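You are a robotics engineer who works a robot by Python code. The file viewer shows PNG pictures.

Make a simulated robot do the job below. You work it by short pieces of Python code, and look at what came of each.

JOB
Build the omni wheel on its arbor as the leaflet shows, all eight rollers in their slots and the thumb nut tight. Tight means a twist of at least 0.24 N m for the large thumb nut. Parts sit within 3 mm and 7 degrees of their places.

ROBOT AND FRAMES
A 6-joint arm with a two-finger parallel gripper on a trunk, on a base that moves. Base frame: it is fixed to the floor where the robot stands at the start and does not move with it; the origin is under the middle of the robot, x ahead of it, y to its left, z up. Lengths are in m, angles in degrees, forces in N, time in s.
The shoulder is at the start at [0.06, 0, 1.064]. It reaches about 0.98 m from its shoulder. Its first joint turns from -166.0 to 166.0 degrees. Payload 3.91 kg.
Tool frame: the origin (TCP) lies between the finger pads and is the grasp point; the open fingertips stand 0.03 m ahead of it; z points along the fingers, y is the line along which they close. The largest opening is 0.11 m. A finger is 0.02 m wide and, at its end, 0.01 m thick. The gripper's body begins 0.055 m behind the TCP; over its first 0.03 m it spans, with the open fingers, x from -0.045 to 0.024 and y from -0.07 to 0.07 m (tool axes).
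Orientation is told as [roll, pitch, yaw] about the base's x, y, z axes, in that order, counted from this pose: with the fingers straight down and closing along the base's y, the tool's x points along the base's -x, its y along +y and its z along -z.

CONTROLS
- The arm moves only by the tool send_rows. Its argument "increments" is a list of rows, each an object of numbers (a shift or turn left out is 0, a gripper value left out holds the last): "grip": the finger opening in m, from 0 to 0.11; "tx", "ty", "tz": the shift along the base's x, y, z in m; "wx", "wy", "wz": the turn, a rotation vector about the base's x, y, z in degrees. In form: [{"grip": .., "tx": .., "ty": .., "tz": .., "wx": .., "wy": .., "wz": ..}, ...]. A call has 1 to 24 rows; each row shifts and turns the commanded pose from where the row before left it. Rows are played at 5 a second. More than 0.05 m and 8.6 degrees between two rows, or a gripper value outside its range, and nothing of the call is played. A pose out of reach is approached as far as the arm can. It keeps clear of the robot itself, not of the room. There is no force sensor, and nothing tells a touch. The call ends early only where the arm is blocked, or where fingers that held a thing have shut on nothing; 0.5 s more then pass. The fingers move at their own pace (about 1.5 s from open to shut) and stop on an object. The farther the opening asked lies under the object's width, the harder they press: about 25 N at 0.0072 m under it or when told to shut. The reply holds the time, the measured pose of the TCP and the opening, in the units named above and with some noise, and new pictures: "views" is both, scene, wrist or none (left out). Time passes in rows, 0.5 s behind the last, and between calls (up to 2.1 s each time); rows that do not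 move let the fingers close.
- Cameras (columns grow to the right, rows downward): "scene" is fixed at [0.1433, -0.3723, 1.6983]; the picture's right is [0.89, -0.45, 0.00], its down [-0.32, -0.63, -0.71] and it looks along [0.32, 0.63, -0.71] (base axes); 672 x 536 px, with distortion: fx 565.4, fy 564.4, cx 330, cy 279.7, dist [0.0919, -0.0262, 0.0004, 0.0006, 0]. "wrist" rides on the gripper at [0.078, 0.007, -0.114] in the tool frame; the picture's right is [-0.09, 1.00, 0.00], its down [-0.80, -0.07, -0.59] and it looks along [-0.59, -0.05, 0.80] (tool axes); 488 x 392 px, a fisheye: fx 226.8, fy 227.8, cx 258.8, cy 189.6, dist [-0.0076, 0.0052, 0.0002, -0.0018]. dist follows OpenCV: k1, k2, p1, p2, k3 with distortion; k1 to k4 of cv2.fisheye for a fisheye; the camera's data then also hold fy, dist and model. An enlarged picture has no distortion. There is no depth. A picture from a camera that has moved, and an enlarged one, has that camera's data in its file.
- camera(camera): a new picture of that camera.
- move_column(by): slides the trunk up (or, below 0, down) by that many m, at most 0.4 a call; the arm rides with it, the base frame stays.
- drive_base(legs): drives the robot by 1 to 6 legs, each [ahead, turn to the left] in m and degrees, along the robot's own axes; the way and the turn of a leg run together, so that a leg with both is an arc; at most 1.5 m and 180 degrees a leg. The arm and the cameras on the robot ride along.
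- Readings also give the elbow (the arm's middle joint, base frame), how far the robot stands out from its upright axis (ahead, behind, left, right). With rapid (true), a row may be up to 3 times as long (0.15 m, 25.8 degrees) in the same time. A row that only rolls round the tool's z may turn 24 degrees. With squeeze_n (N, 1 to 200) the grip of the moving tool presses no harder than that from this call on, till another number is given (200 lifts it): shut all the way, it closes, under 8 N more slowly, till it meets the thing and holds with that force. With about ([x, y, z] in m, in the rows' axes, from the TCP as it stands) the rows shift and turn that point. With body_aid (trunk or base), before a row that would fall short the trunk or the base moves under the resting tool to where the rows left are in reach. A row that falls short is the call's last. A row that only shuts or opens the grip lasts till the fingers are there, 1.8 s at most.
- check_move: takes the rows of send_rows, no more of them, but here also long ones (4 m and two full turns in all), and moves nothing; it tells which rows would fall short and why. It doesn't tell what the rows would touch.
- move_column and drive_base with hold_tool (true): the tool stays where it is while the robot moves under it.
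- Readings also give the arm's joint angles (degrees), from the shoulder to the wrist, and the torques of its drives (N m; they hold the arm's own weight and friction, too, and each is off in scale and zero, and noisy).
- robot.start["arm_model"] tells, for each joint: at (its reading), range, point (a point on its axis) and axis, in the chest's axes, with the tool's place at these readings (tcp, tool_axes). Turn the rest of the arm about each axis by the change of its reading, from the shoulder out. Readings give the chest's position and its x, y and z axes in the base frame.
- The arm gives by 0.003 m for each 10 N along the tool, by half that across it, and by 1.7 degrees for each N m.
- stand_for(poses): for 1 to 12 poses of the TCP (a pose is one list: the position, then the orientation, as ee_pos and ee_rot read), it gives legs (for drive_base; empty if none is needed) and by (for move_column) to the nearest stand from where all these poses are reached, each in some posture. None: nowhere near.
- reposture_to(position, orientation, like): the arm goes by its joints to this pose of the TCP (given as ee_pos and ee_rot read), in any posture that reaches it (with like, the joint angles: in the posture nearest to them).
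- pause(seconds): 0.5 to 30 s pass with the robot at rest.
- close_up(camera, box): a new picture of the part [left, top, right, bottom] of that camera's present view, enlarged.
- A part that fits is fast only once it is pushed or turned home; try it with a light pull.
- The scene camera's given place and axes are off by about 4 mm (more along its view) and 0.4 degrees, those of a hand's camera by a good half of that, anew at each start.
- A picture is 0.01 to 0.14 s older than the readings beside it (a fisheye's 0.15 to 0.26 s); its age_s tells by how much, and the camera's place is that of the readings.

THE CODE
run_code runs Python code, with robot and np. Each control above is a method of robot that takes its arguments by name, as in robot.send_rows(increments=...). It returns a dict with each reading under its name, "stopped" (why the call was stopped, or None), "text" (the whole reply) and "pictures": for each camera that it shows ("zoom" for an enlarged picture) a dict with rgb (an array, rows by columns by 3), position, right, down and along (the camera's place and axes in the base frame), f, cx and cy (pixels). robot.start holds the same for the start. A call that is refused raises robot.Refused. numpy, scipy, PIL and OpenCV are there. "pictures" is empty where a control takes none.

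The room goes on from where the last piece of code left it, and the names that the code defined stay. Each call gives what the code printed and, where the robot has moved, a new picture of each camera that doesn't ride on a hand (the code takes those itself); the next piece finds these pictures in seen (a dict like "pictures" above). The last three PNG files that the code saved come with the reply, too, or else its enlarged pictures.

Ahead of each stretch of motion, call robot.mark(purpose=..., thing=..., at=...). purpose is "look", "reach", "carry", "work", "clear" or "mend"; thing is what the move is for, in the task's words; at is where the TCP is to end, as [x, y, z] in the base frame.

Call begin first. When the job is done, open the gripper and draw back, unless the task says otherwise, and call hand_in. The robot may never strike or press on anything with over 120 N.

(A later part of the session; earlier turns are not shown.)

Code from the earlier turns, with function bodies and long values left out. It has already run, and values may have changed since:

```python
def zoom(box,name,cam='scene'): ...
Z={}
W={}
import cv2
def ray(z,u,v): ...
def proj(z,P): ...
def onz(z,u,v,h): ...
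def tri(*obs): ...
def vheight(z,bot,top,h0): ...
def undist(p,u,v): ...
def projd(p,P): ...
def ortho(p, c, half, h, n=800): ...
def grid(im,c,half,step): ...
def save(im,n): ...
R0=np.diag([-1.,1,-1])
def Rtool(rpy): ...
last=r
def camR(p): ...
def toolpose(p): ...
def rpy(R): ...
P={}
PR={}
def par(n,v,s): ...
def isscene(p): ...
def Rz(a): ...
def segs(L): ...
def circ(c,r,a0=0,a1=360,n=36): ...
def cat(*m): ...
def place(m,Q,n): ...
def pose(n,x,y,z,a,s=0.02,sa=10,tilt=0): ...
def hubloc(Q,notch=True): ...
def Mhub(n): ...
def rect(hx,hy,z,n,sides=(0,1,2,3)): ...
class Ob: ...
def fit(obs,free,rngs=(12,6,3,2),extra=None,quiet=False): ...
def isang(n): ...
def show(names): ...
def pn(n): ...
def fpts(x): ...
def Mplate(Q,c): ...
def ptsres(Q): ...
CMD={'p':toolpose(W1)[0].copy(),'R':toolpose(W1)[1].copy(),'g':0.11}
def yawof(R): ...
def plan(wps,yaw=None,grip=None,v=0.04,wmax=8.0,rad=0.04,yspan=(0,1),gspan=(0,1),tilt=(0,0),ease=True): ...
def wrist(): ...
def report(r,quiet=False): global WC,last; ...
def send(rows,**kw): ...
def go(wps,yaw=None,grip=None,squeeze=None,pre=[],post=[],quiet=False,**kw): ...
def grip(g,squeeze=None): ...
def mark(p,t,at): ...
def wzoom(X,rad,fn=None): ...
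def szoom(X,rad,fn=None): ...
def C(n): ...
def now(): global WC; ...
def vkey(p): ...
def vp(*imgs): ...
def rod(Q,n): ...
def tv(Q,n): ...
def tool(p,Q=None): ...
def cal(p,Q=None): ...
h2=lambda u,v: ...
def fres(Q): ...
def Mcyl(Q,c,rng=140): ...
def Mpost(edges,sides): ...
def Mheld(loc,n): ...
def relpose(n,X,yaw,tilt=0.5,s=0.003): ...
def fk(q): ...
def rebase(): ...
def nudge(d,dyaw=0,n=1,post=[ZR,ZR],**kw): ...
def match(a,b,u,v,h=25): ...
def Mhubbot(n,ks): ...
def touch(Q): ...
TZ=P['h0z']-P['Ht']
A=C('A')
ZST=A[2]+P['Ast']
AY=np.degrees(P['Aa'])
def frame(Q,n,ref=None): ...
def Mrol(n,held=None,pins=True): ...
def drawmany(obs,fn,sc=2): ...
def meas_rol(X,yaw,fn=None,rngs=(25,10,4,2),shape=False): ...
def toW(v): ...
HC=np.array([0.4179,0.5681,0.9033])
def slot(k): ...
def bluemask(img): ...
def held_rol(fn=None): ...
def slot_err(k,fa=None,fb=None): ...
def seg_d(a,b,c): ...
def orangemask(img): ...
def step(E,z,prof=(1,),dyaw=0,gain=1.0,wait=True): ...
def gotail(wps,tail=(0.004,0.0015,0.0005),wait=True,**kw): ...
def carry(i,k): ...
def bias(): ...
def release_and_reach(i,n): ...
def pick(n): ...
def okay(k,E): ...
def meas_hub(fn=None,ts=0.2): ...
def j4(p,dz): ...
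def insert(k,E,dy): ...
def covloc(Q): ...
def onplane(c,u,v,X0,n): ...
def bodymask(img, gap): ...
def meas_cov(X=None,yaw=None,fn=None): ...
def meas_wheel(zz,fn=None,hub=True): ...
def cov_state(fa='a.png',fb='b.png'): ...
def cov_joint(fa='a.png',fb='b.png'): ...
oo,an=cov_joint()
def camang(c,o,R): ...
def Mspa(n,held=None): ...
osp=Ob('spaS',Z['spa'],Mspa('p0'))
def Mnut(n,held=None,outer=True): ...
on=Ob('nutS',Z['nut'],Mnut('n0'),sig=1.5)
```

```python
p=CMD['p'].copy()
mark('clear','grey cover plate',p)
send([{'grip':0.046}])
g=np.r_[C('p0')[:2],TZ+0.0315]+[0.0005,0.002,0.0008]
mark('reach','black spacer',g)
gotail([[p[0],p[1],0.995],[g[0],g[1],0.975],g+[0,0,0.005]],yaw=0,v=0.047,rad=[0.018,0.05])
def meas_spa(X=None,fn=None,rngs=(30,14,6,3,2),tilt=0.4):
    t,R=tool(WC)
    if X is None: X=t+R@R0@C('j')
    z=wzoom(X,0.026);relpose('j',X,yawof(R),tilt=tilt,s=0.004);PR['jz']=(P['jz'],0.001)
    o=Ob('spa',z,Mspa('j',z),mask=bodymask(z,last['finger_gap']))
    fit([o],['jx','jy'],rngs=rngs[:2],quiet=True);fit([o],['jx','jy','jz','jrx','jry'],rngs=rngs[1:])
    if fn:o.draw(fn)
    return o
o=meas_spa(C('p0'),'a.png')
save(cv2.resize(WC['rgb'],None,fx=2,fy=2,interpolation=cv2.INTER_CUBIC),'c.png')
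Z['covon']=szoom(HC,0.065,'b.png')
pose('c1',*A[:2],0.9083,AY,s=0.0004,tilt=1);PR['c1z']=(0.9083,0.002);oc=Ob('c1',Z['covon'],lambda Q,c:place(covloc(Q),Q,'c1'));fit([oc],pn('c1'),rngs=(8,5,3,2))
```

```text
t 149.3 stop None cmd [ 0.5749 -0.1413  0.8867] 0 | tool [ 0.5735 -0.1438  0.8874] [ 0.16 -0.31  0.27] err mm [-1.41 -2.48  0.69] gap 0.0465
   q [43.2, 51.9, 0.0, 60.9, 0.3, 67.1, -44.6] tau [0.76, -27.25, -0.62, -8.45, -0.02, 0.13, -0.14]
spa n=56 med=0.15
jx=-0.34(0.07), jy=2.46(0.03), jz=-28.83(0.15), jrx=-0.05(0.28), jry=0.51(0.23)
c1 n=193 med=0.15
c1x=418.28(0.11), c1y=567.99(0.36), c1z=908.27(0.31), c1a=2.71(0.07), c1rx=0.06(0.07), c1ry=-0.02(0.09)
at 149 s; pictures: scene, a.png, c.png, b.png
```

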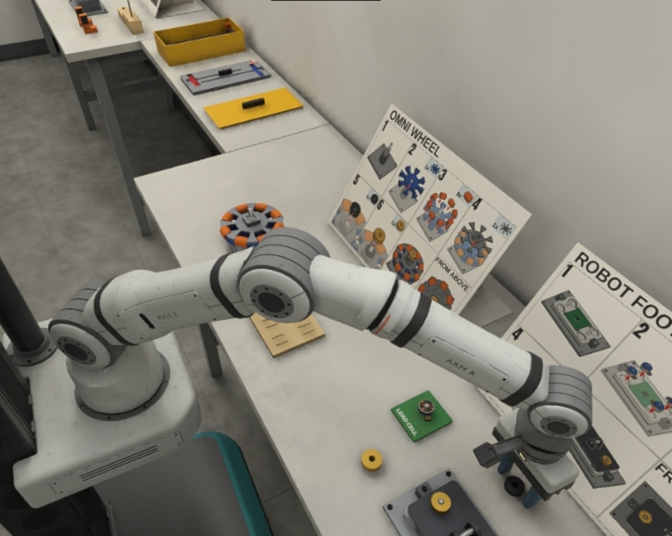

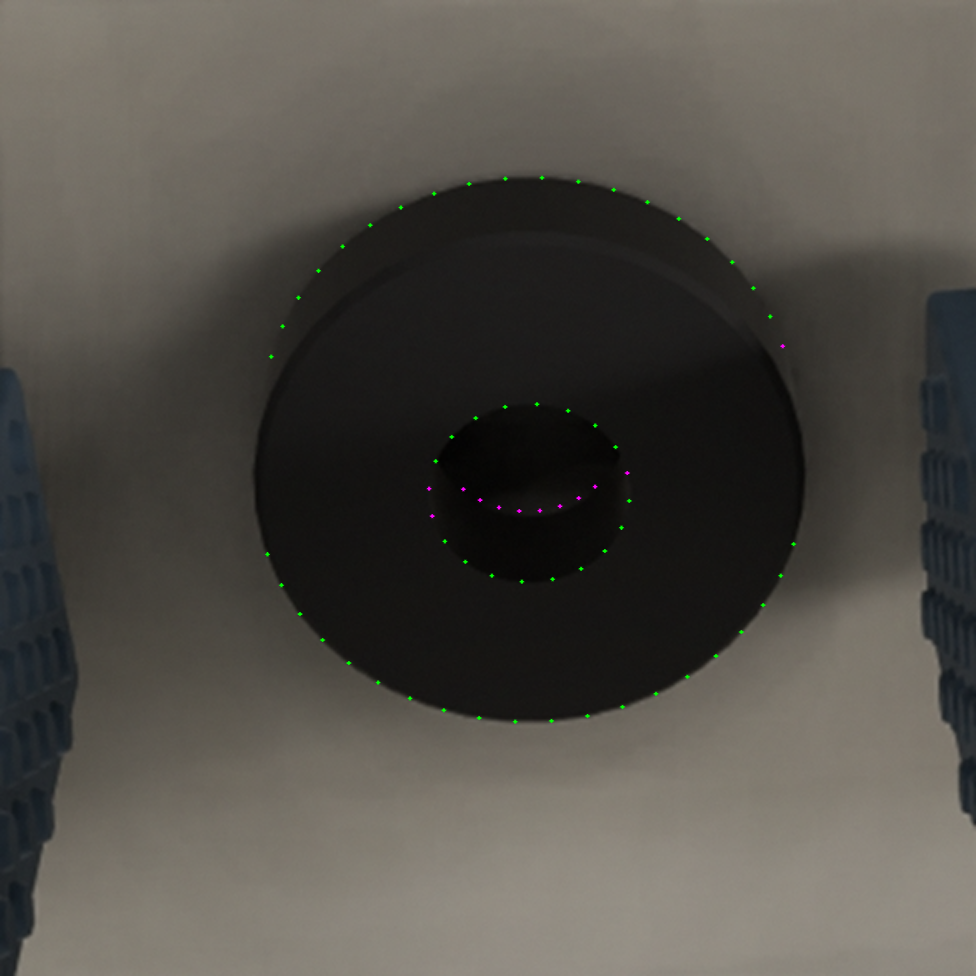

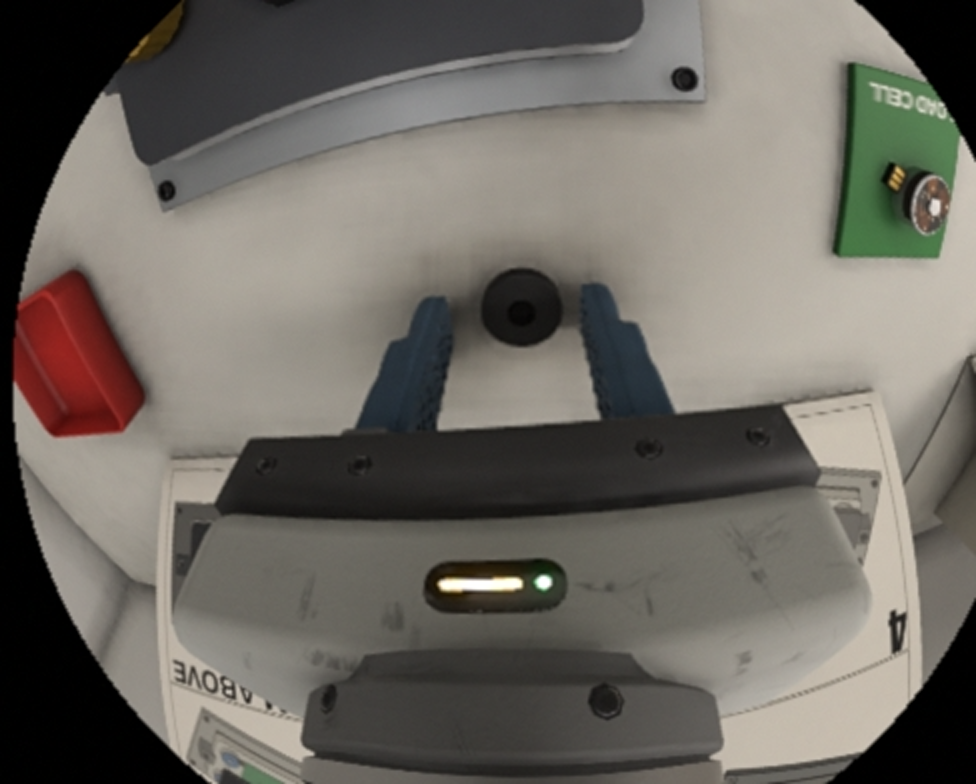

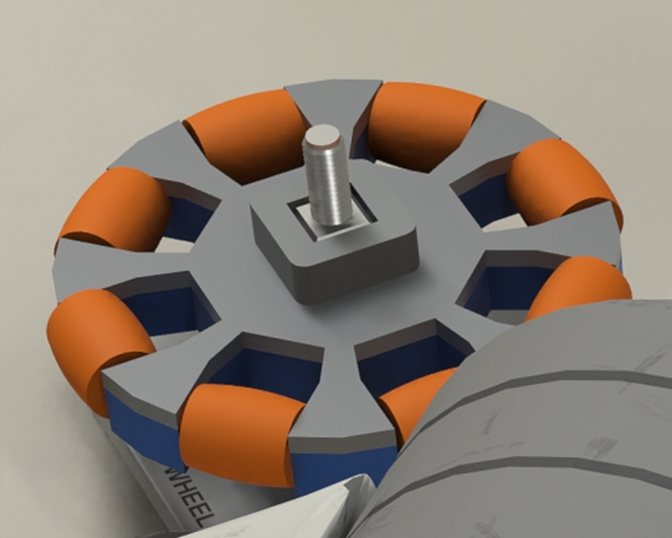

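```python
nudge(toW([P['jx']*0.7,P['jy']*0.85,P['jz']+0.0234]),n=2,post=[{'grip':0.0}])
o=meas_spa(C('p0'),'c.png')
assert 0.026<last['finger_gap']<0.031 and P['jz']>-0.026
p=CMD['p'].copy()
tg=np.r_[A[:2],ZST+0.008+0.0035]-C('j')+[0.0003,0.0023,-0.0005]
mark('carry','black spacer onto the stud',[tg[0],tg[1],0.9284-P['jz']])
gotail([[p[0],p[1],0.975],[tg[0],tg[1],1.005],tg],v=0.045,rad=[0.05,0.022])
def locate(fn=None,hide=0.018,hz=(0.01,0.033)):
    # true tool pose from the seated cover
    z=wzoom(C('c1'),0.072);V=vp(z)
    for n in V: PR[n]=(0,0.0012 if n[-2]=='t' else np.radians(0.12))
    bm=bodymask(z,last['finger_gap']);a=z['rgb'].astype(int)
    def mk(p,u,c):
        t,R=c['tool'];o=R.T@(c['position']-t);X=(p-t)@R;ok=bm(p,u,c)
        for s in np.linspace(0.5,0.995,50):
            Y=o+(X-o)*s;ok&=~((np.hypot(Y[:,0],Y[:,1])<hide)&(Y[:,2]>hz[0])&(Y[:,2]<hz[1]))
        return ok
    o=Ob('covW',z,lambda Q,c:place(covloc(Q),Q,'c1'),mask=mk);fit([o],V,rngs=(9,5,3,2),quiet=True)
    t,R=tool(z);print('   located n=%d med=%.2f'%(o.ok.sum(),np.median(np.abs(o.res(P)))),'tool',t,rpy(R).round(2),'tool-axis mm',((t[:2]-A[:2])*1e3).round(2),'cmd-true',((CMD['p']-t)*1e3).round(2))
    if fn:o.draw(fn)
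    return t,R
o=meas_spa(None,'a.png',rngs=(8,6,3,2),tilt=2)
t,R=locate('b.png');X=t+R@R0@C('j');print('spacer-axis',((X[:2]-A[:2])*1e3).round(2),'bottom above stud',X[2]-0.008-ZST)
```

```text
t 150.7 stop None cmd [ 0.5747 -0.1392  0.8813] 0 | tool [ 0.5744 -0.142   0.8815] [ 0.05 -0.29 -0.2 ] err mm [-0.26 -2.73  0.21] gap 0.0288
   q [43.1, 52.0, 0.0, 61.7, 0.3, 66.2, -44.0] tau [0.74, -26.58, -0.68, -7.83, -0.03, 0.12, -0.13]
spa n=51 med=0.18
jx=0.23(0.08), jy=0.02(0.03), jz=-23.15(0.16), jrx=-0.08(0.27), jry=0.49(0.24)
t 156.4 stop None cmd [0.4182 0.5704 0.9778] 0 | tool [0.4182 0.5685 0.9779] [ 0.12 -0.33 -0.24] err mm [ 0.02 -1.88  0.12] gap 0.0288
   q [-34.8, 7.7, 0.0, 119.1, 0.0, 53.0, 34.1] tau [0.76, -12.73, -0.63, -7.7, -0.04, 0.15, -0.13]
spa n=56 med=0.19
jx=0.24(0.09), jy=0.05(0.04), jz=-22.96(0.18), jrx=-0.22(0.48), jry=-0.40(0.37)
   located n=135 med=0.15 tool [0.4169 0.5678 0.9782] [ 0.13 -0.3  -0.27] tool-axis mm [-1.24 -0.32] cmd-true [ 1.3   2.61 -0.4 ]
spacer-axis [-0.88 -0.22] bottom above stud 0.003595144349159307
at 156 s; pictures: scene, c.png, a.png, b.png
```

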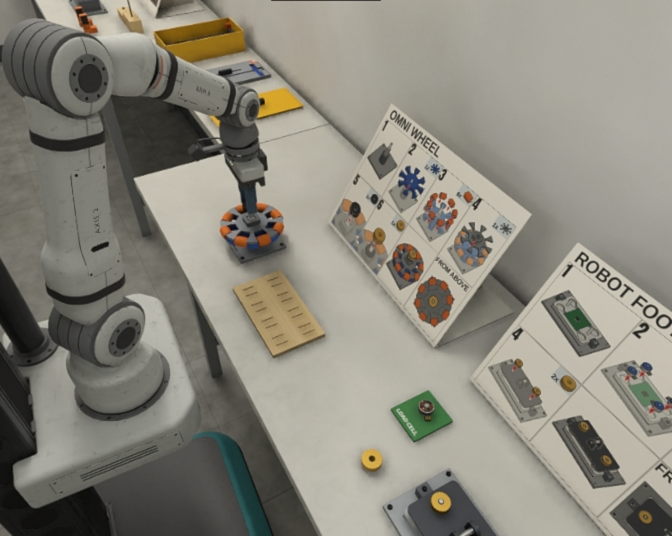

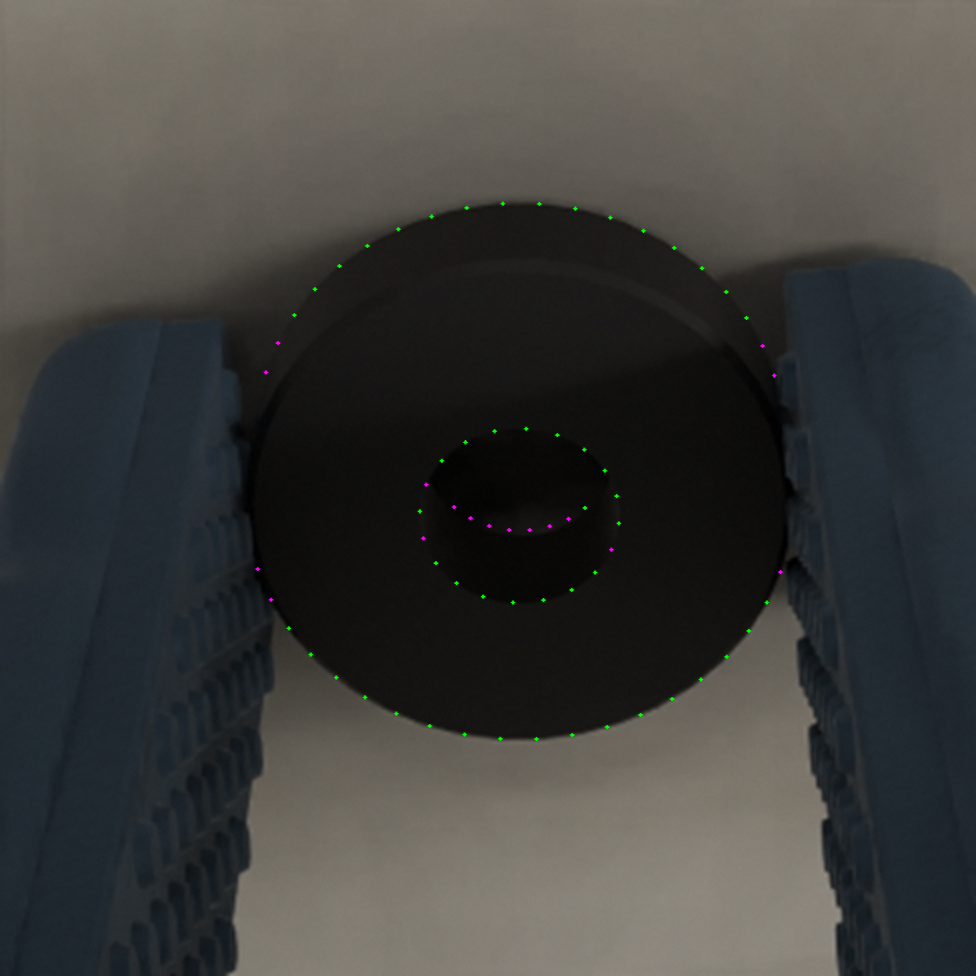

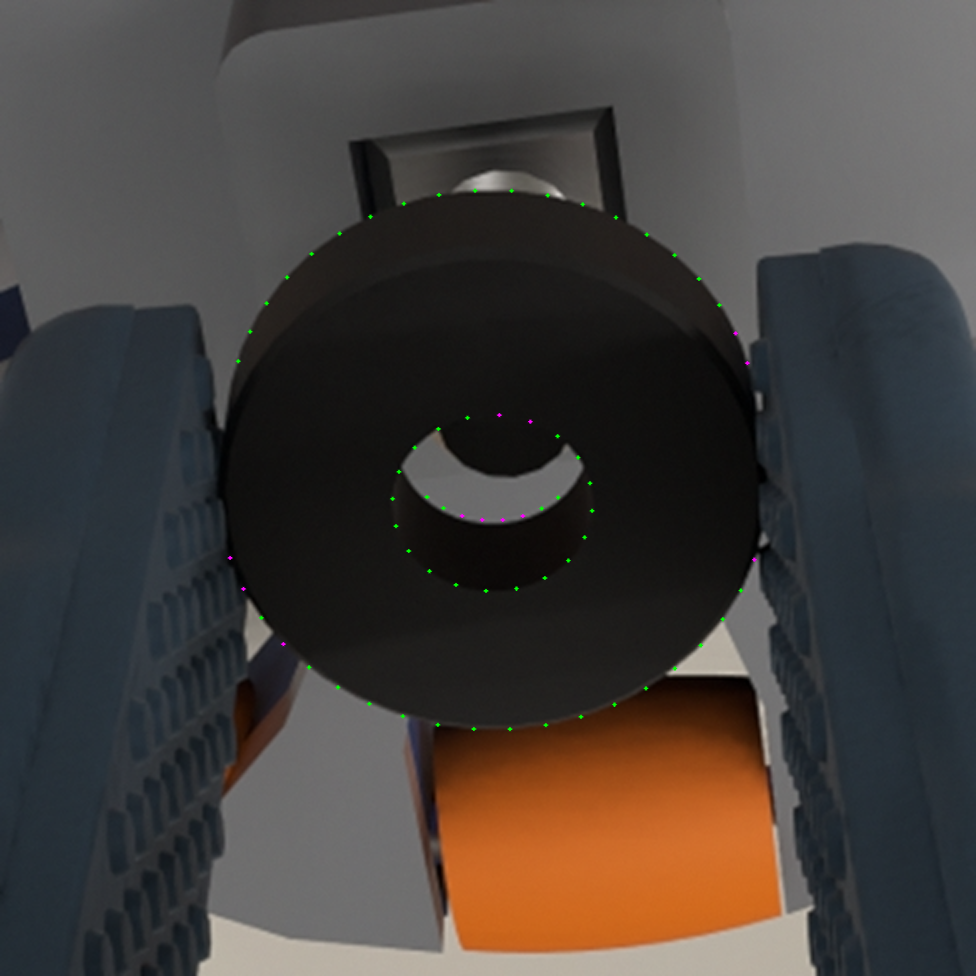

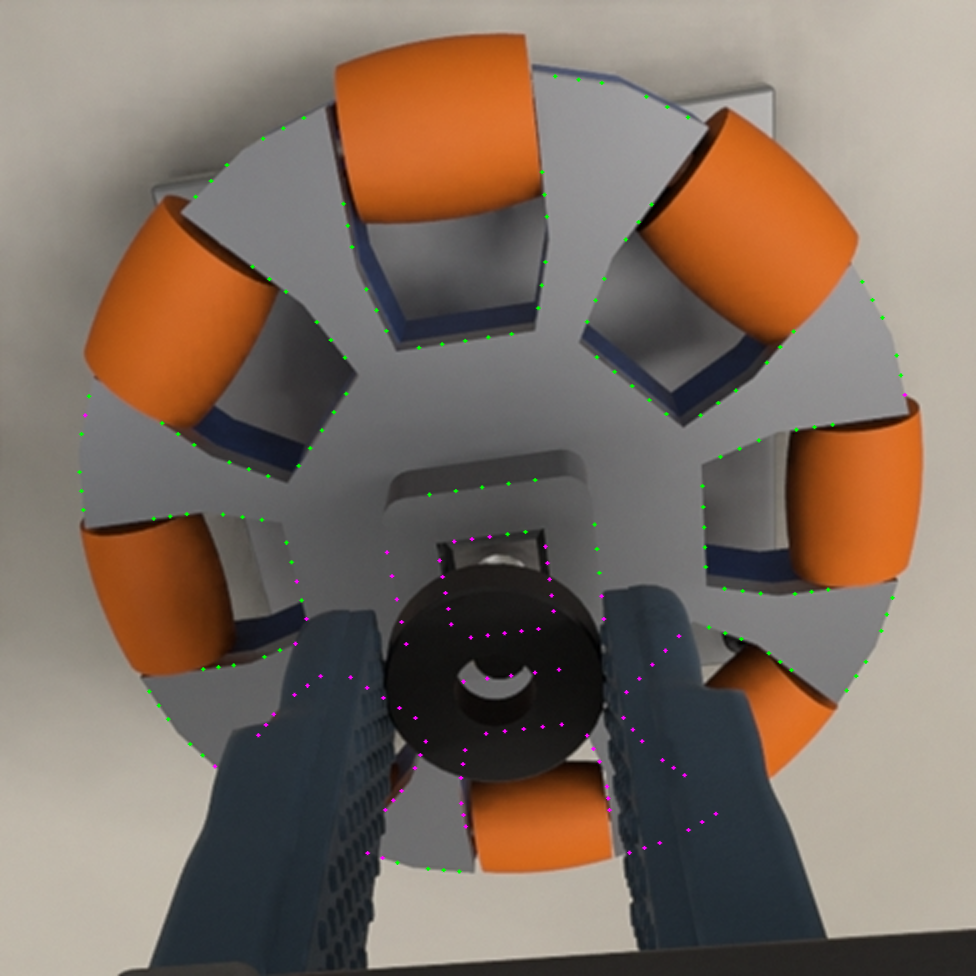

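```python
step(np.r_[X[:2]-A[:2],X[2]],X[2]-0.010,prof=(1,2,3,4),gain=0.7)
o=meas_spa(None,'a.png',rngs=(8,6,3,2),tilt=2)
t,R=locate();X=t+R@R0@C('j');print('spacer-axis',((X[:2]-A[:2])*1e3).round(2),'bottom above stud',X[2]-0.008-ZST)
if X[2]-0.008-ZST<-0.004 and abs(P['jry'])<np.radians(3):
    step(np.r_[X[:2]-A[:2],X[2]],0.9284-0.0004,prof=(3,5,5,3,1),gain=0.5)
    o=meas_spa(None,'b.png',rngs=(8,6,3,2),tilt=2)
    t,R=locate();X=t+R@R0@C('j');print('spacer-axis',((X[:2]-A[:2])*1e3).round(2),'top',X[2])
    zz=szoom([A[0],A[1],0.925],0.035,'c.png')
```

```text
t 158.1 stop None cmd [0.4188 0.5705 0.9678] 0 | tool [0.4176 0.569  0.9682] [ 0.13 -0.3  -0.23] err mm [-1.25 -1.59  0.38] gap 0.0288
   q [-34.7, 8.7, 0.0, 119.8, 0.0, 51.3, 34.0] tau [0.82, -12.92, -0.62, -7.77, -0.02, 0.14, -0.12]
spa n=53 med=0.14
jx=0.26(0.08), jy=0.05(0.03), jz=-22.93(0.16), jrx=-0.10(0.37), jry=0.62(0.27)
   located n=132 med=0.12 tool [0.418  0.5676 0.9673] [ 0.14 -0.29 -0.27] tool-axis mm [-0.17 -0.51] cmd-true [0.85 2.95 0.53]
spacer-axis [ 0.21 -0.41] bottom above stud -0.007315774577755785
t 159.8 stop None cmd [0.4187 0.5707 0.9515] 0 | tool [0.4174 0.5694 0.9531] [ 0.08 -0.26 -0.1 ] err mm [-1.31 -1.32  1.59] gap 0.0288
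   q [-34.7, 10.1, 0.0, 120.9, 0.0, 48.8, 34.0] tau [1.03, -13.33, -0.68, -7.48, -0.02, 0.11, -0.13]
spa n=55 med=0.20
jx=0.25(0.09), jy=0.05(0.03), jz=-22.98(0.19), jrx=-0.33(0.38), jry=0.40(0.34)
   located n=124 med=0.15 tool [0.4186 0.5681 0.9516] [ 0.11 -0.28 -0.23] tool-axis mm [ 0.45 -0.03] cmd-true [ 0.13  2.68 -0.15]
spacer-axis [0.81 0.06] top 0.9286365518002485
at 160 s; pictures: scene, a.png, b.png, c.png
```

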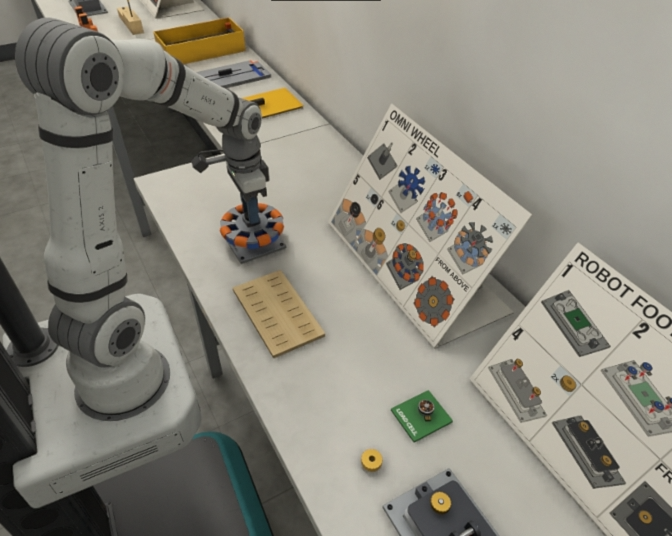

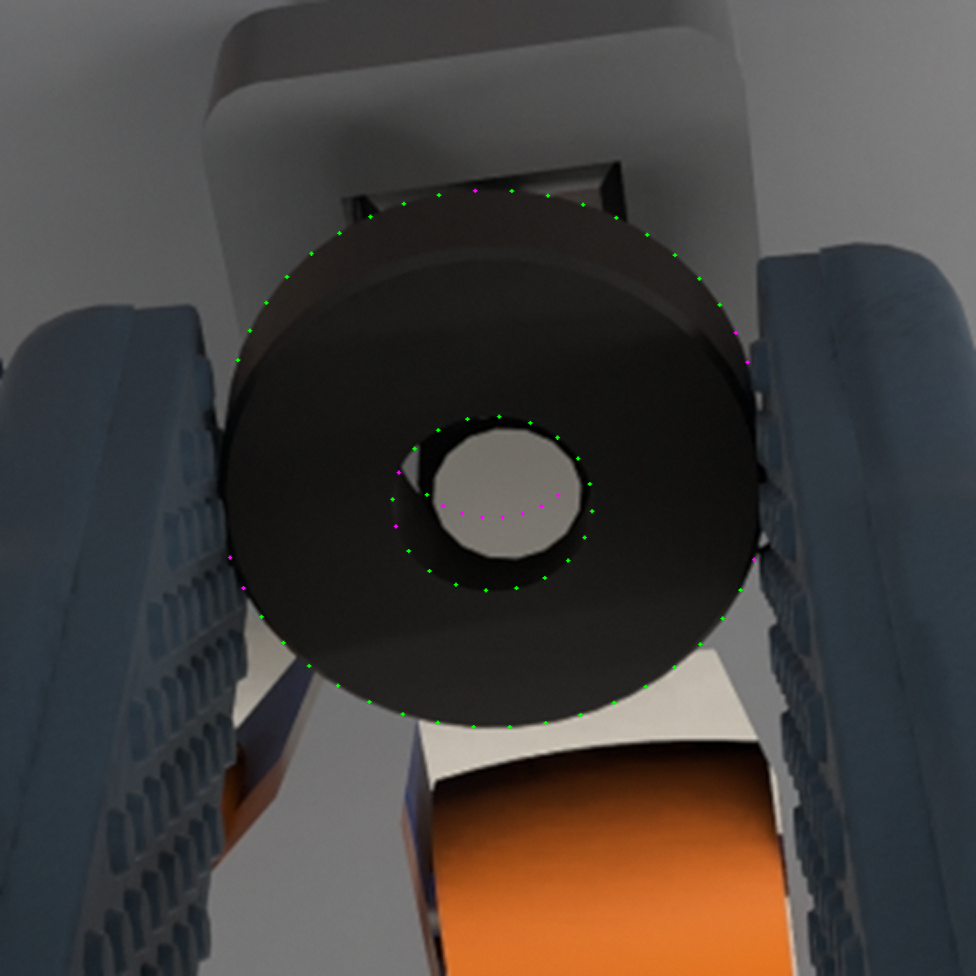

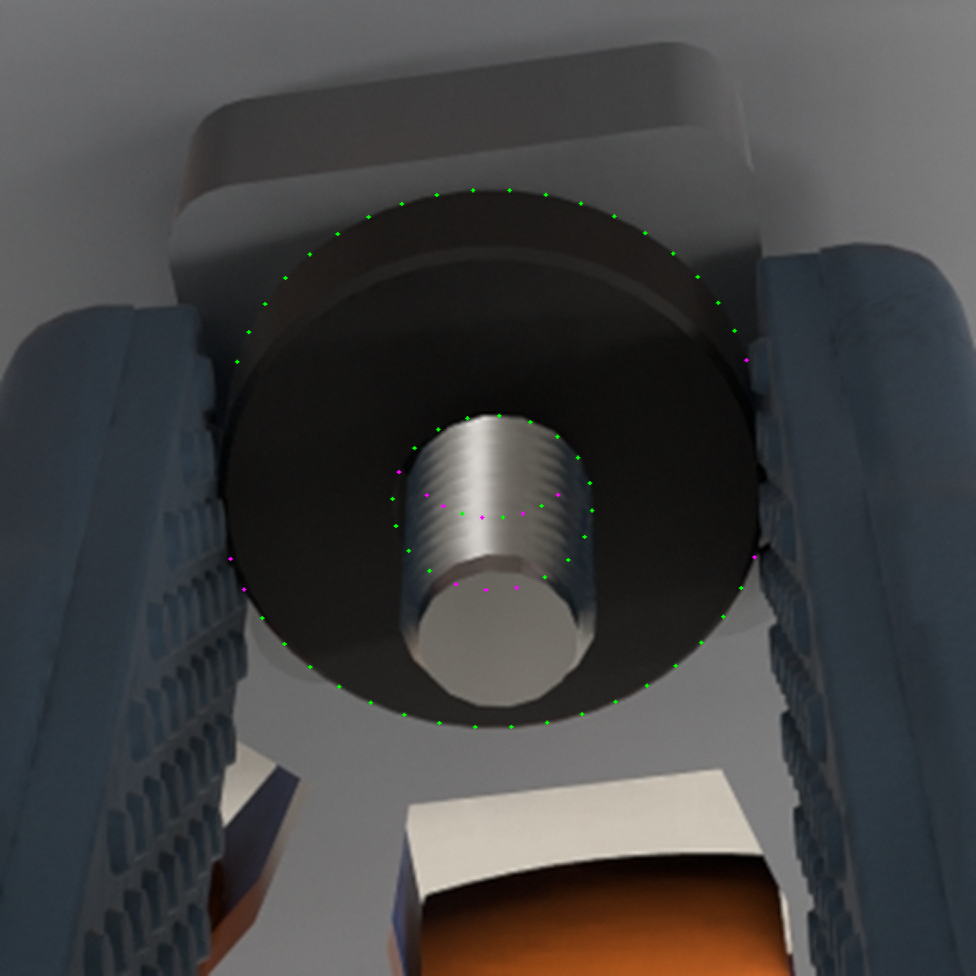

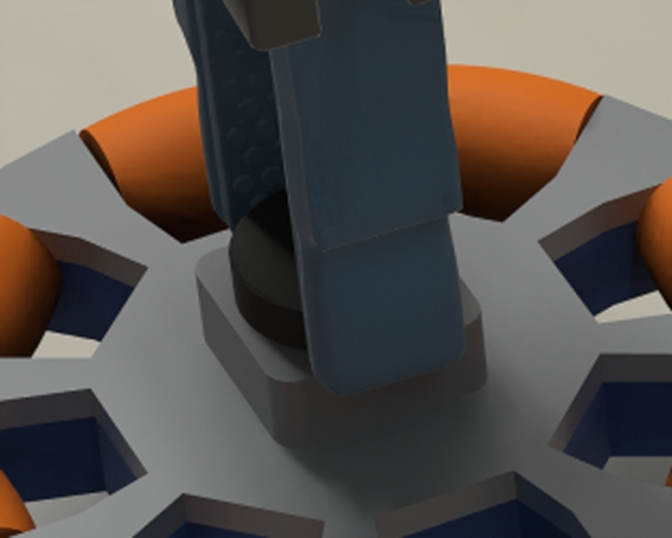

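```python
p=CMD['p'].copy()
mark('clear','black spacer',p)
send([{'grip':0.048}])
g=np.r_[C('n0')[:2],TZ+0.036]+[0.0003,0.0038,0.0003]
mark('reach','large thumb nut',g)
gotail([[p[0],p[1],0.995],[g[0],g[1],0.975],g+[0,0,0.014]],yaw=100,yspan=(0.08,0.9),v=0.047,rad=[0.018,0.05])
zn=wzoom(C('n0'),0.028,'a.png');V=vp(zn)
for n in V: PR[n]=(0,0.0008 if n[-2]=='t' else np.radians(0.12))
Z['spaon']=szoom([A[0],A[1],0.925],0.035,'b.png')
ow=Ob('nutW',zn,Mnut('n0'),sig=1.5)
fit([ow],V,rngs=(30,14,6),quiet=True)
fit([on,ow],['n0x','n0y','n0z','NR','Nr','Nh']+V,rngs=(14,8,6));ow.draw('a.png');print(P['n0z']-TZ)
save(cv2.resize(WC['rgb'],None,fx=2,fy=2,interpolation=cv2.INTER_CUBIC),'c.png')
```

```text
t 165.5 stop None cmd [ 0.3958 -0.0133  0.8997] 100 | tool [ 0.3946 -0.0141  0.9002] [  0.21  -0.17 100.29] err mm [-1.24 -0.85  0.51] gap 0.048
   q [47.0, 22.6, 0.0, 112.1, -0.2, 45.5, -148.0] tau [0.83, -17.55, -0.49, -6.93, -0.07, 0.11, -0.12]
nutS n=92 med=0.74; nutW n=92 med=0.86
n0x=396.54(0.32), n0y=-15.61(0.45), n0z=864.10(1.04), NR=16.41(0.08), Nr=5.34(0.05), Nh=11.55(0.32), v70_tx=0.10(0.34), v70_ty=-2.85(0.31), v70_tz=-0.91(0.69), v70_rx=-0.03(0.12), v70_ry=0.00(0.12), v70_rz=-0.00(0.12)
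0.014692130327168207
at 166 s; pictures: scene, b.png, a.png, c.png
```

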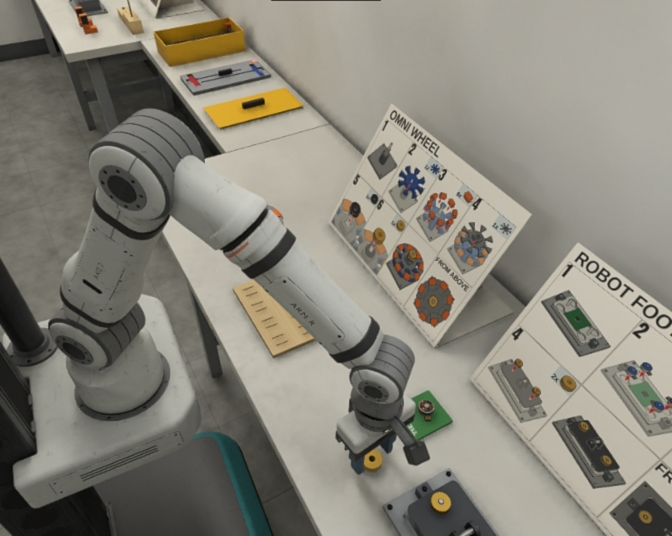

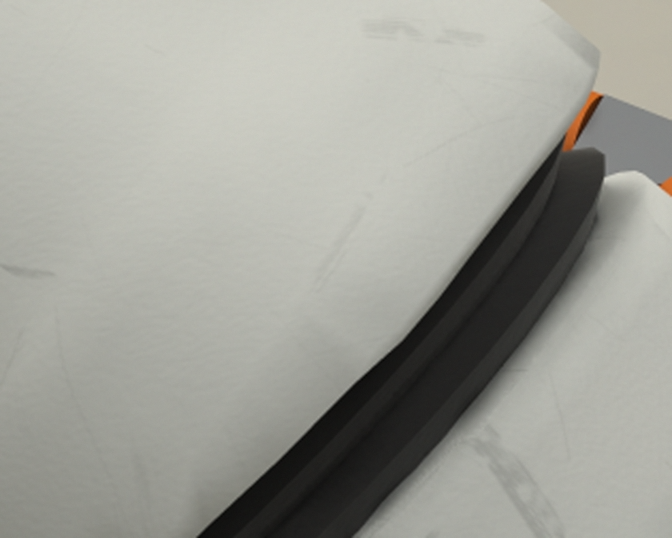

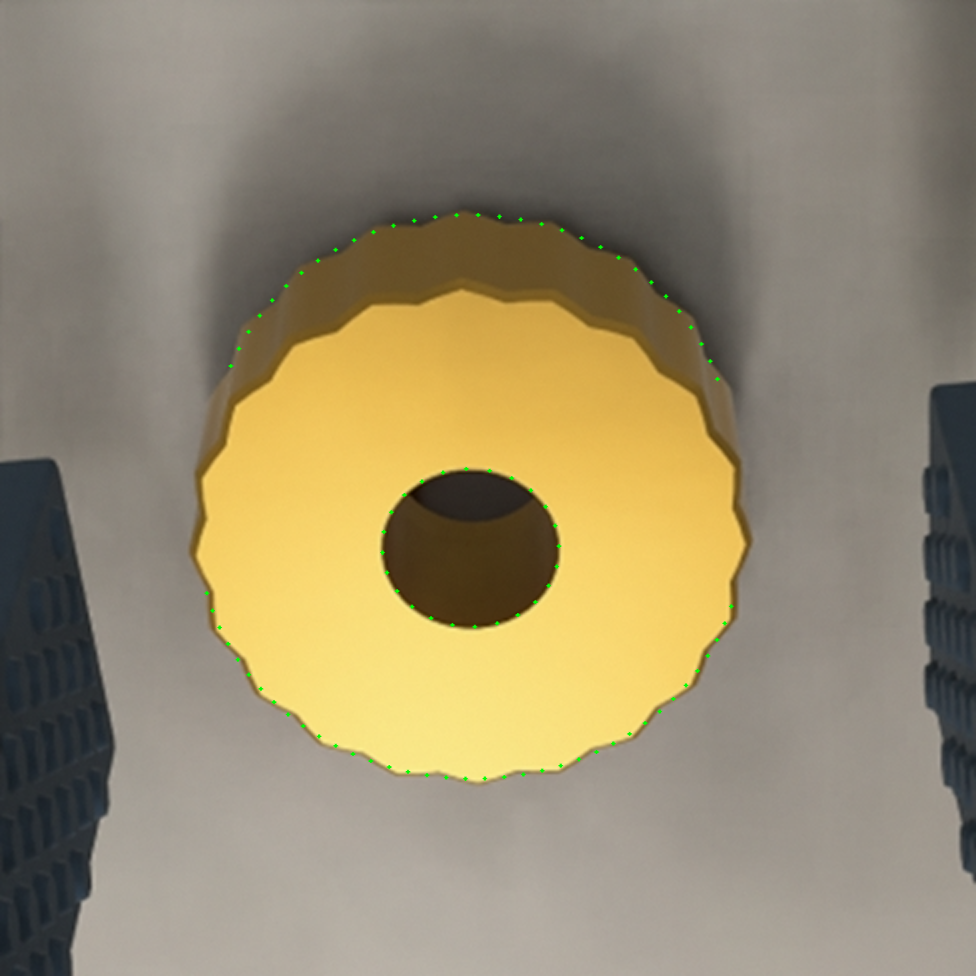

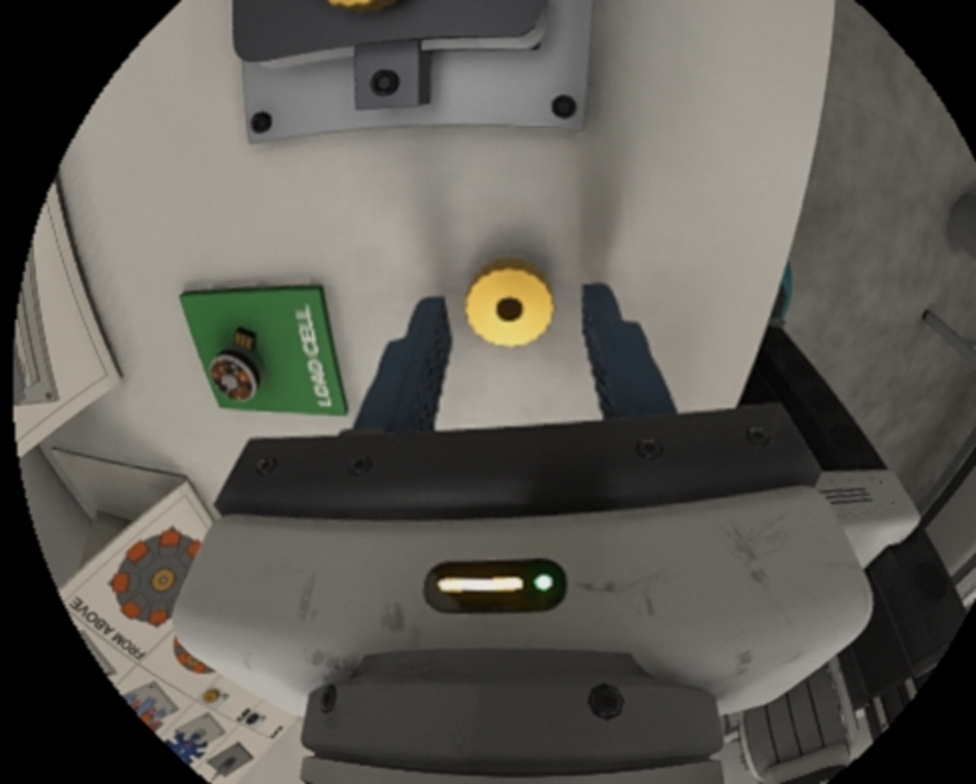

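```python
for n,v in dict(N1=.0168,N2=.0162,Nd=.016).items(): par(n,v,0.002)
def Mnut(n,held=None,bottom=True):
    def m(Q,c):
        o,R=frame(Q,n,held);a=camang(c,*frame(P,n,held));L=[]
        for k in range(40):
            mid=(9*k+4.5-a+180)%360-180
            if 72<abs(mid)<95: continue
            z=-0.0004 if abs(mid)>=95 else -Q['Nh']+0.0004
            r0,r1=(Q['N1'],Q['N2']) if k%2==0 else (Q['N2'],Q['N1']);a0,a1=np.radians([9*k,9*k+9])
            L.append(((r0*np.cos(a0),r0*np.sin(a0),z),(r1*np.cos(a1),r1*np.sin(a1),z),2))
        M=[segs(L),circ((0,0,0),Q['Nr'],n=24)]
        if bottom: M.append(circ((0,0,-Q['Nd']),Q['Nr'],a+150,a+210,8))
        p,t=cat(*M);return p@R.T+o,t@R.T
    return m
X=onz(cal(zn),*h2(479,783),P['n0z'])-C('n0');par('n0a',np.arctan2(X[1],X[0]),0.3);PR['n0z']=(TZ+0.016,0.004)
for n in V:
    if n[-2]=='t' and n[-1]!='z': PR[n]=(0,0.002)
on=Ob('nutS',Z['nut'],Mnut('n0'));ow=Ob('nutW',zn,Mnut('n0'))
NS=['N1','N2','Nr','Nh','Nd']
fit([on,ow],pn('n0')+NS+V,rngs=(10,6,3,2));ow.draw('a.png');on.draw('b.png');print(P['n0z']-TZ)
t,R=tool(zn);print((R@R0).T@(C('n0')-t),CMD['p']-t)
```

```text
nutS n=102 med=0.12; nutW n=101 med=0.37
n0x=396.46(0.29), n0y=-15.77(0.41), n0z=864.35(0.96), n0a=96.35(0.19), N1=17.04(0.06), N2=16.36(0.05), Nr=5.35(0.02), Nh=11.28(0.13), Nd=14.01(0.13), v70_tx=0.06(0.31), v70_ty=-3.33(0.32), v70_tz=-0.12(0.75), v70_rx=0.01(0.11), v70_ry=0.00(0.11), v70_rz=-0.01(0.11)
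0.014941314920505877
[ 0.0012 -0.0022 -0.0357] [ 0.0012  0.0042 -0.0004]
at 166 s; pictures: a.png, b.png
```

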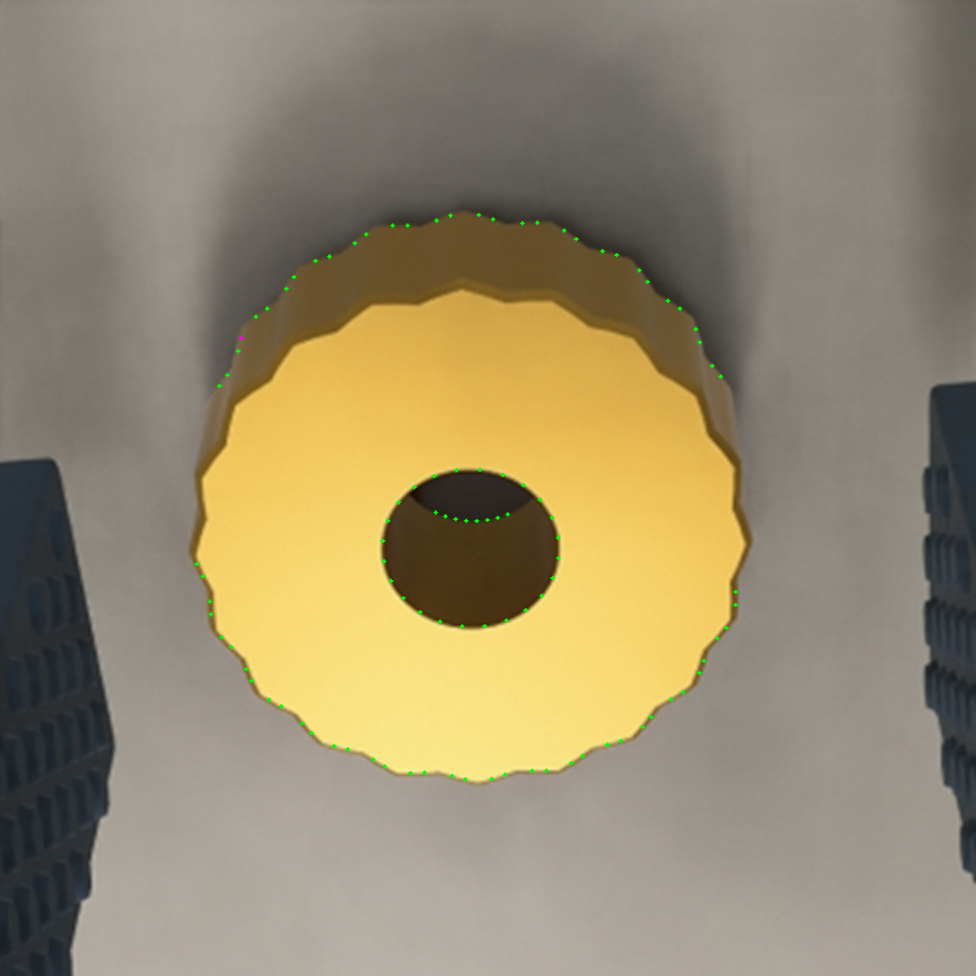

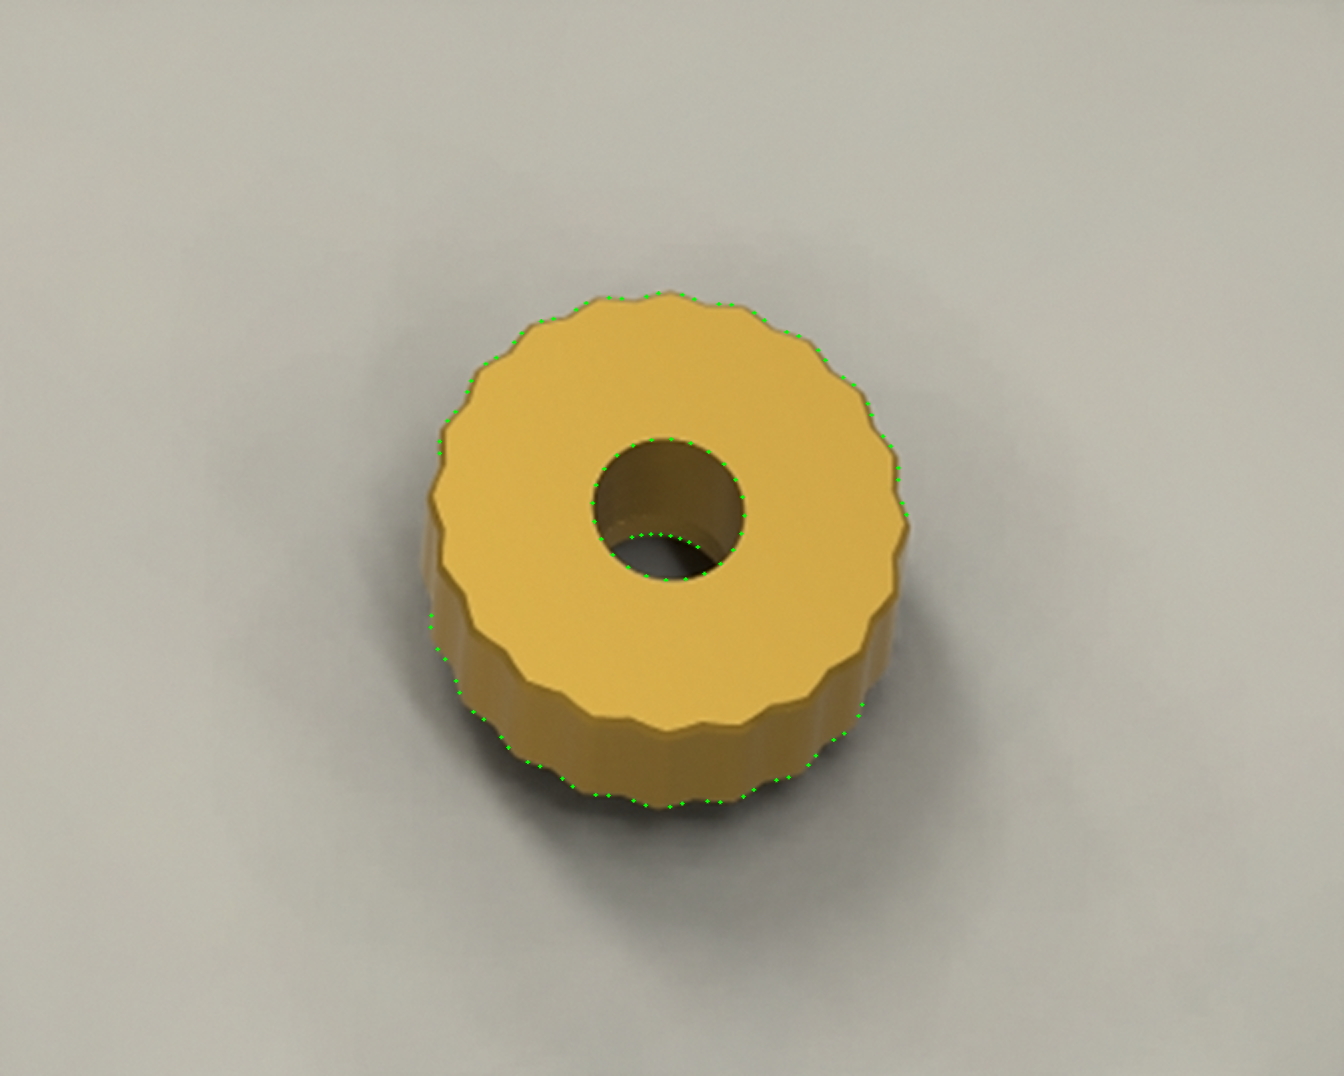

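```python
d=C('n0')-t;d[2]+=0.0186
step(np.r_[-d[:2],-d[2]],0,prof=(4,7,4.5,1.5),gain=0.85)
def meas_nut(X=None,yaw=None,fn=None,rngs=(20,10,5,3,2),tilt=0.4,bottom=True,quiet=False):
    t,R=tool(WC)
    if X is None: X=t+R@R0@C('m');yaw=yawof(R)+np.degrees(P['ma'])
    z=wzoom(X,0.027);relpose('m',X,yaw,tilt=tilt,s=0.004);PR['mz']=(P['mz'],0.0015);PR['ma']=(P['ma'],0.3)
    o=Ob('nut',z,Mnut('m',z,bottom),mask=bodymask(z,last['finger_gap']))
    fit([o],['mx','my'],rngs=rngs[:2],quiet=True);fit([o],pn('m'),rngs=rngs[1:],quiet=quiet)
    if fn:o.draw(fn)
    return o
o=meas_nut(C('n0')+[0,0.002,0],np.degrees(P['n0a']),'a.png',rngs=(30,14,6,3,2))
```

```text
t 167.0 stop None cmd [ 0.3974 -0.0118  0.8826] 100 | tool [ 0.3977 -0.013   0.8825] [  0.22  -0.19 100.21] err mm [ 0.28 -1.16 -0.02] gap 0.048
   q [46.7, 24.3, 0.0, 112.7, -0.2, 43.3, -147.7] tau [0.69, -17.76, -0.46, -6.85, -0.03, 0.11, -0.16]
nut n=102 med=0.26
mx=0.47(0.08), my=0.45(0.03), mz=-18.86(0.16), ma=-3.69(0.29), mrx=-0.03(0.27), mry=0.26(0.20)
at 167 s; pictures: scene, a.png
```

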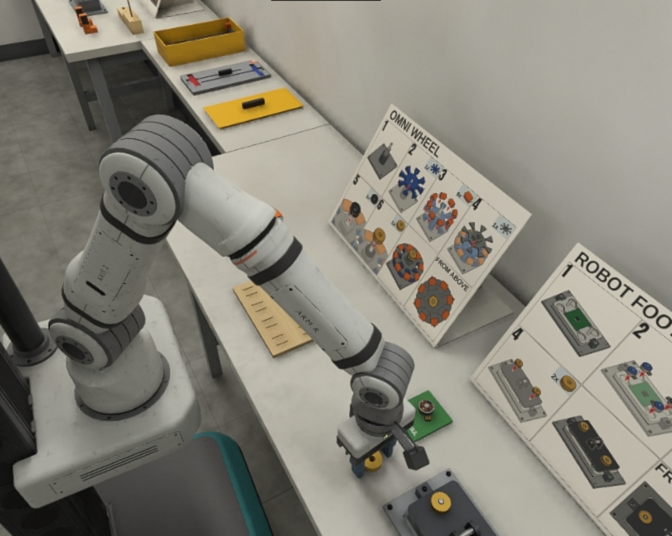

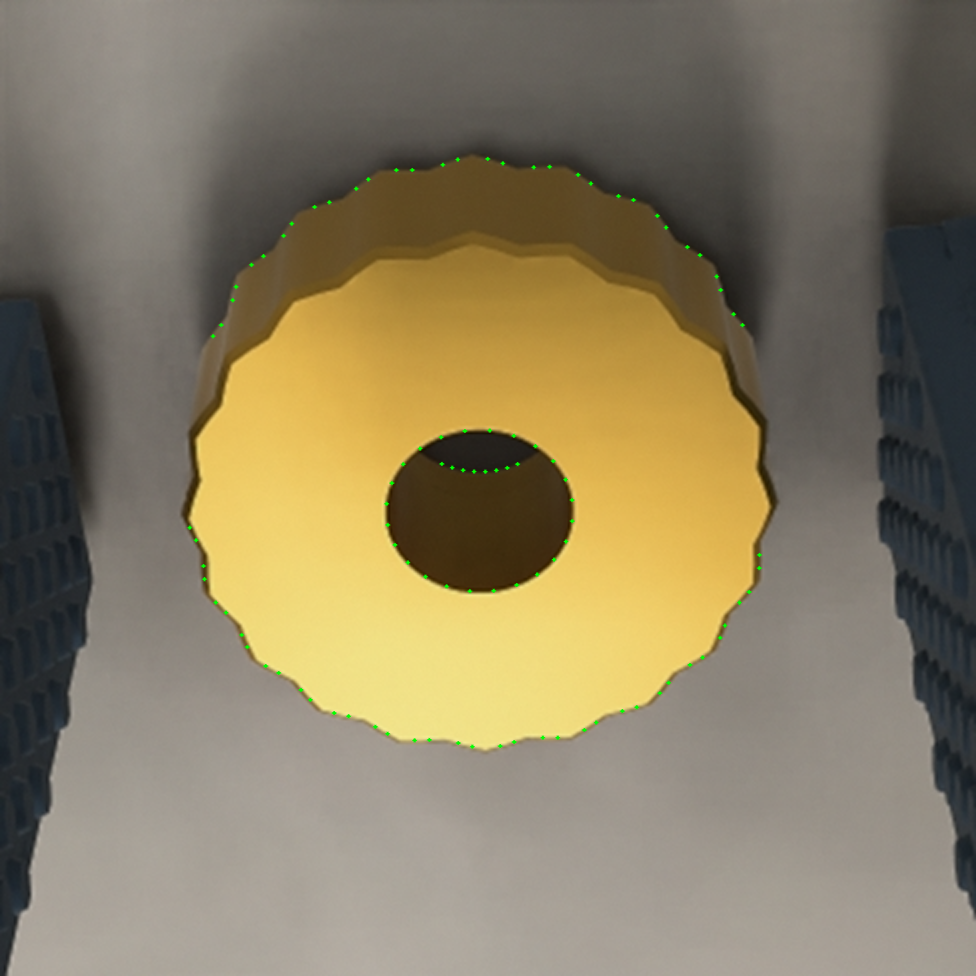

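```python
grip(0.0)
P['my']=0;o=meas_nut()
assert 0.030<last['finger_gap']<0.035
p=CMD['p'].copy();yaw=200
tg=np.r_[A[:2],ZST+0.014+0.003]-Rz(np.radians(yaw))@C('m')+[0.0008,0.0027,-0.0003]
kw=dict(yaw=yaw,yspan=(0.12,0.98),v=0.045,rad=[0.05,0.022]);wps=[[p[0],p[1],0.97],[tg[0],tg[1],1.007],tg]
rows,_,_,_=plan(wps,**kw);q=p.copy();y=CMD['yaw'];J=[]
for r_ in rows:
    q=q+[r_.get(k,0) for k in('tx','ty','tz')];y+=r_.get('wz',0);J.append(round(np.degrees(np.arctan2(q[1]-0.34,q[0]-0.077))-y))
print(J,robot.check_move(increments=rows[:24])['text'])
assert min(J)>-170
mark('carry','large thumb nut onto the stud',tg-[0,0,0.005])
gotail(wps,**kw)
def nut_state(fa=None,fb=None,bottom=False,rngs=(8,6,3,2)):
    o=meas_nut(fn=fa,rngs=rngs,tilt=1.5,bottom=bottom)
    t,R=locate(fb,hide=0.019);X=t+R@R0@C('m');print('   NUT-axis',((X[:2]-A[:2])*1e3).round(2),'bottom above stud top %.2f, above spacer %.2f'%((X[2]-0.014-ZST)*1e3,(X[2]-0.014-0.9284)*1e3))
    return X
X=nut_state('a.png','b.png',True)
zz=szoom([A[0],A[1],0.94],0.035,'c.png')
```

```text
t 168.0 stop None cmd [ 0.3974 -0.0118  0.8826] 100 | tool [ 0.3968 -0.0123  0.8816] [  0.19  -0.18 100.2 ] err mm [-0.62 -0.48 -0.94] gap 0.0325
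   q [46.7, 24.2, 0.0, 112.9, -0.2, 43.2, -147.7] tau [1.14, -17.36, -0.57, -6.28, -0.04, 0.18, -0.16]
nut n=94 med=0.25
mx=0.51(0.08), my=-0.01(0.03), mz=-18.56(0.16), ma=-3.51(0.29), mrx=-0.08(0.26), mry=0.29(0.19)
[-148, -148, -148, -151, -154, -156, -158, -158, -159, -159, -159, -159, -160, -161, -163, -166, -166] every row is in reach
t 172.8 stop None cmd [0.4194 0.571  0.9789] 200 | tool [0.4197 0.5688 0.9788] [   0.26   -0.11 -160.03] err mm [ 0.23 -2.19 -0.12] gap 0.0327
   q [-34.7, 8.3, 0.0, 118.4, -0.3, 53.5, -166.0] tau [0.86, -13.16, -0.68, -7.93, -0.04, 0.08, -0.14]
nut n=94 med=0.21
mx=0.14(0.08), my=0.04(0.03), mz=-17.76(0.14), ma=-3.48(0.27), mrx=-0.27(0.30), mry=0.08(0.21)
   located n=127 med=0.12 tool [0.42   0.5677 0.9781] [   0.29   -0.09 -160.1 ] tool-axis mm [ 1.9  -0.39] cmd-true [-0.61  3.26  0.85]
   NUT-axis [ 1.78 -0.57] bottom above stud top 2.65, above spacer 17.93
at 173 s; pictures: scene, a.png, b.png, c.png
```

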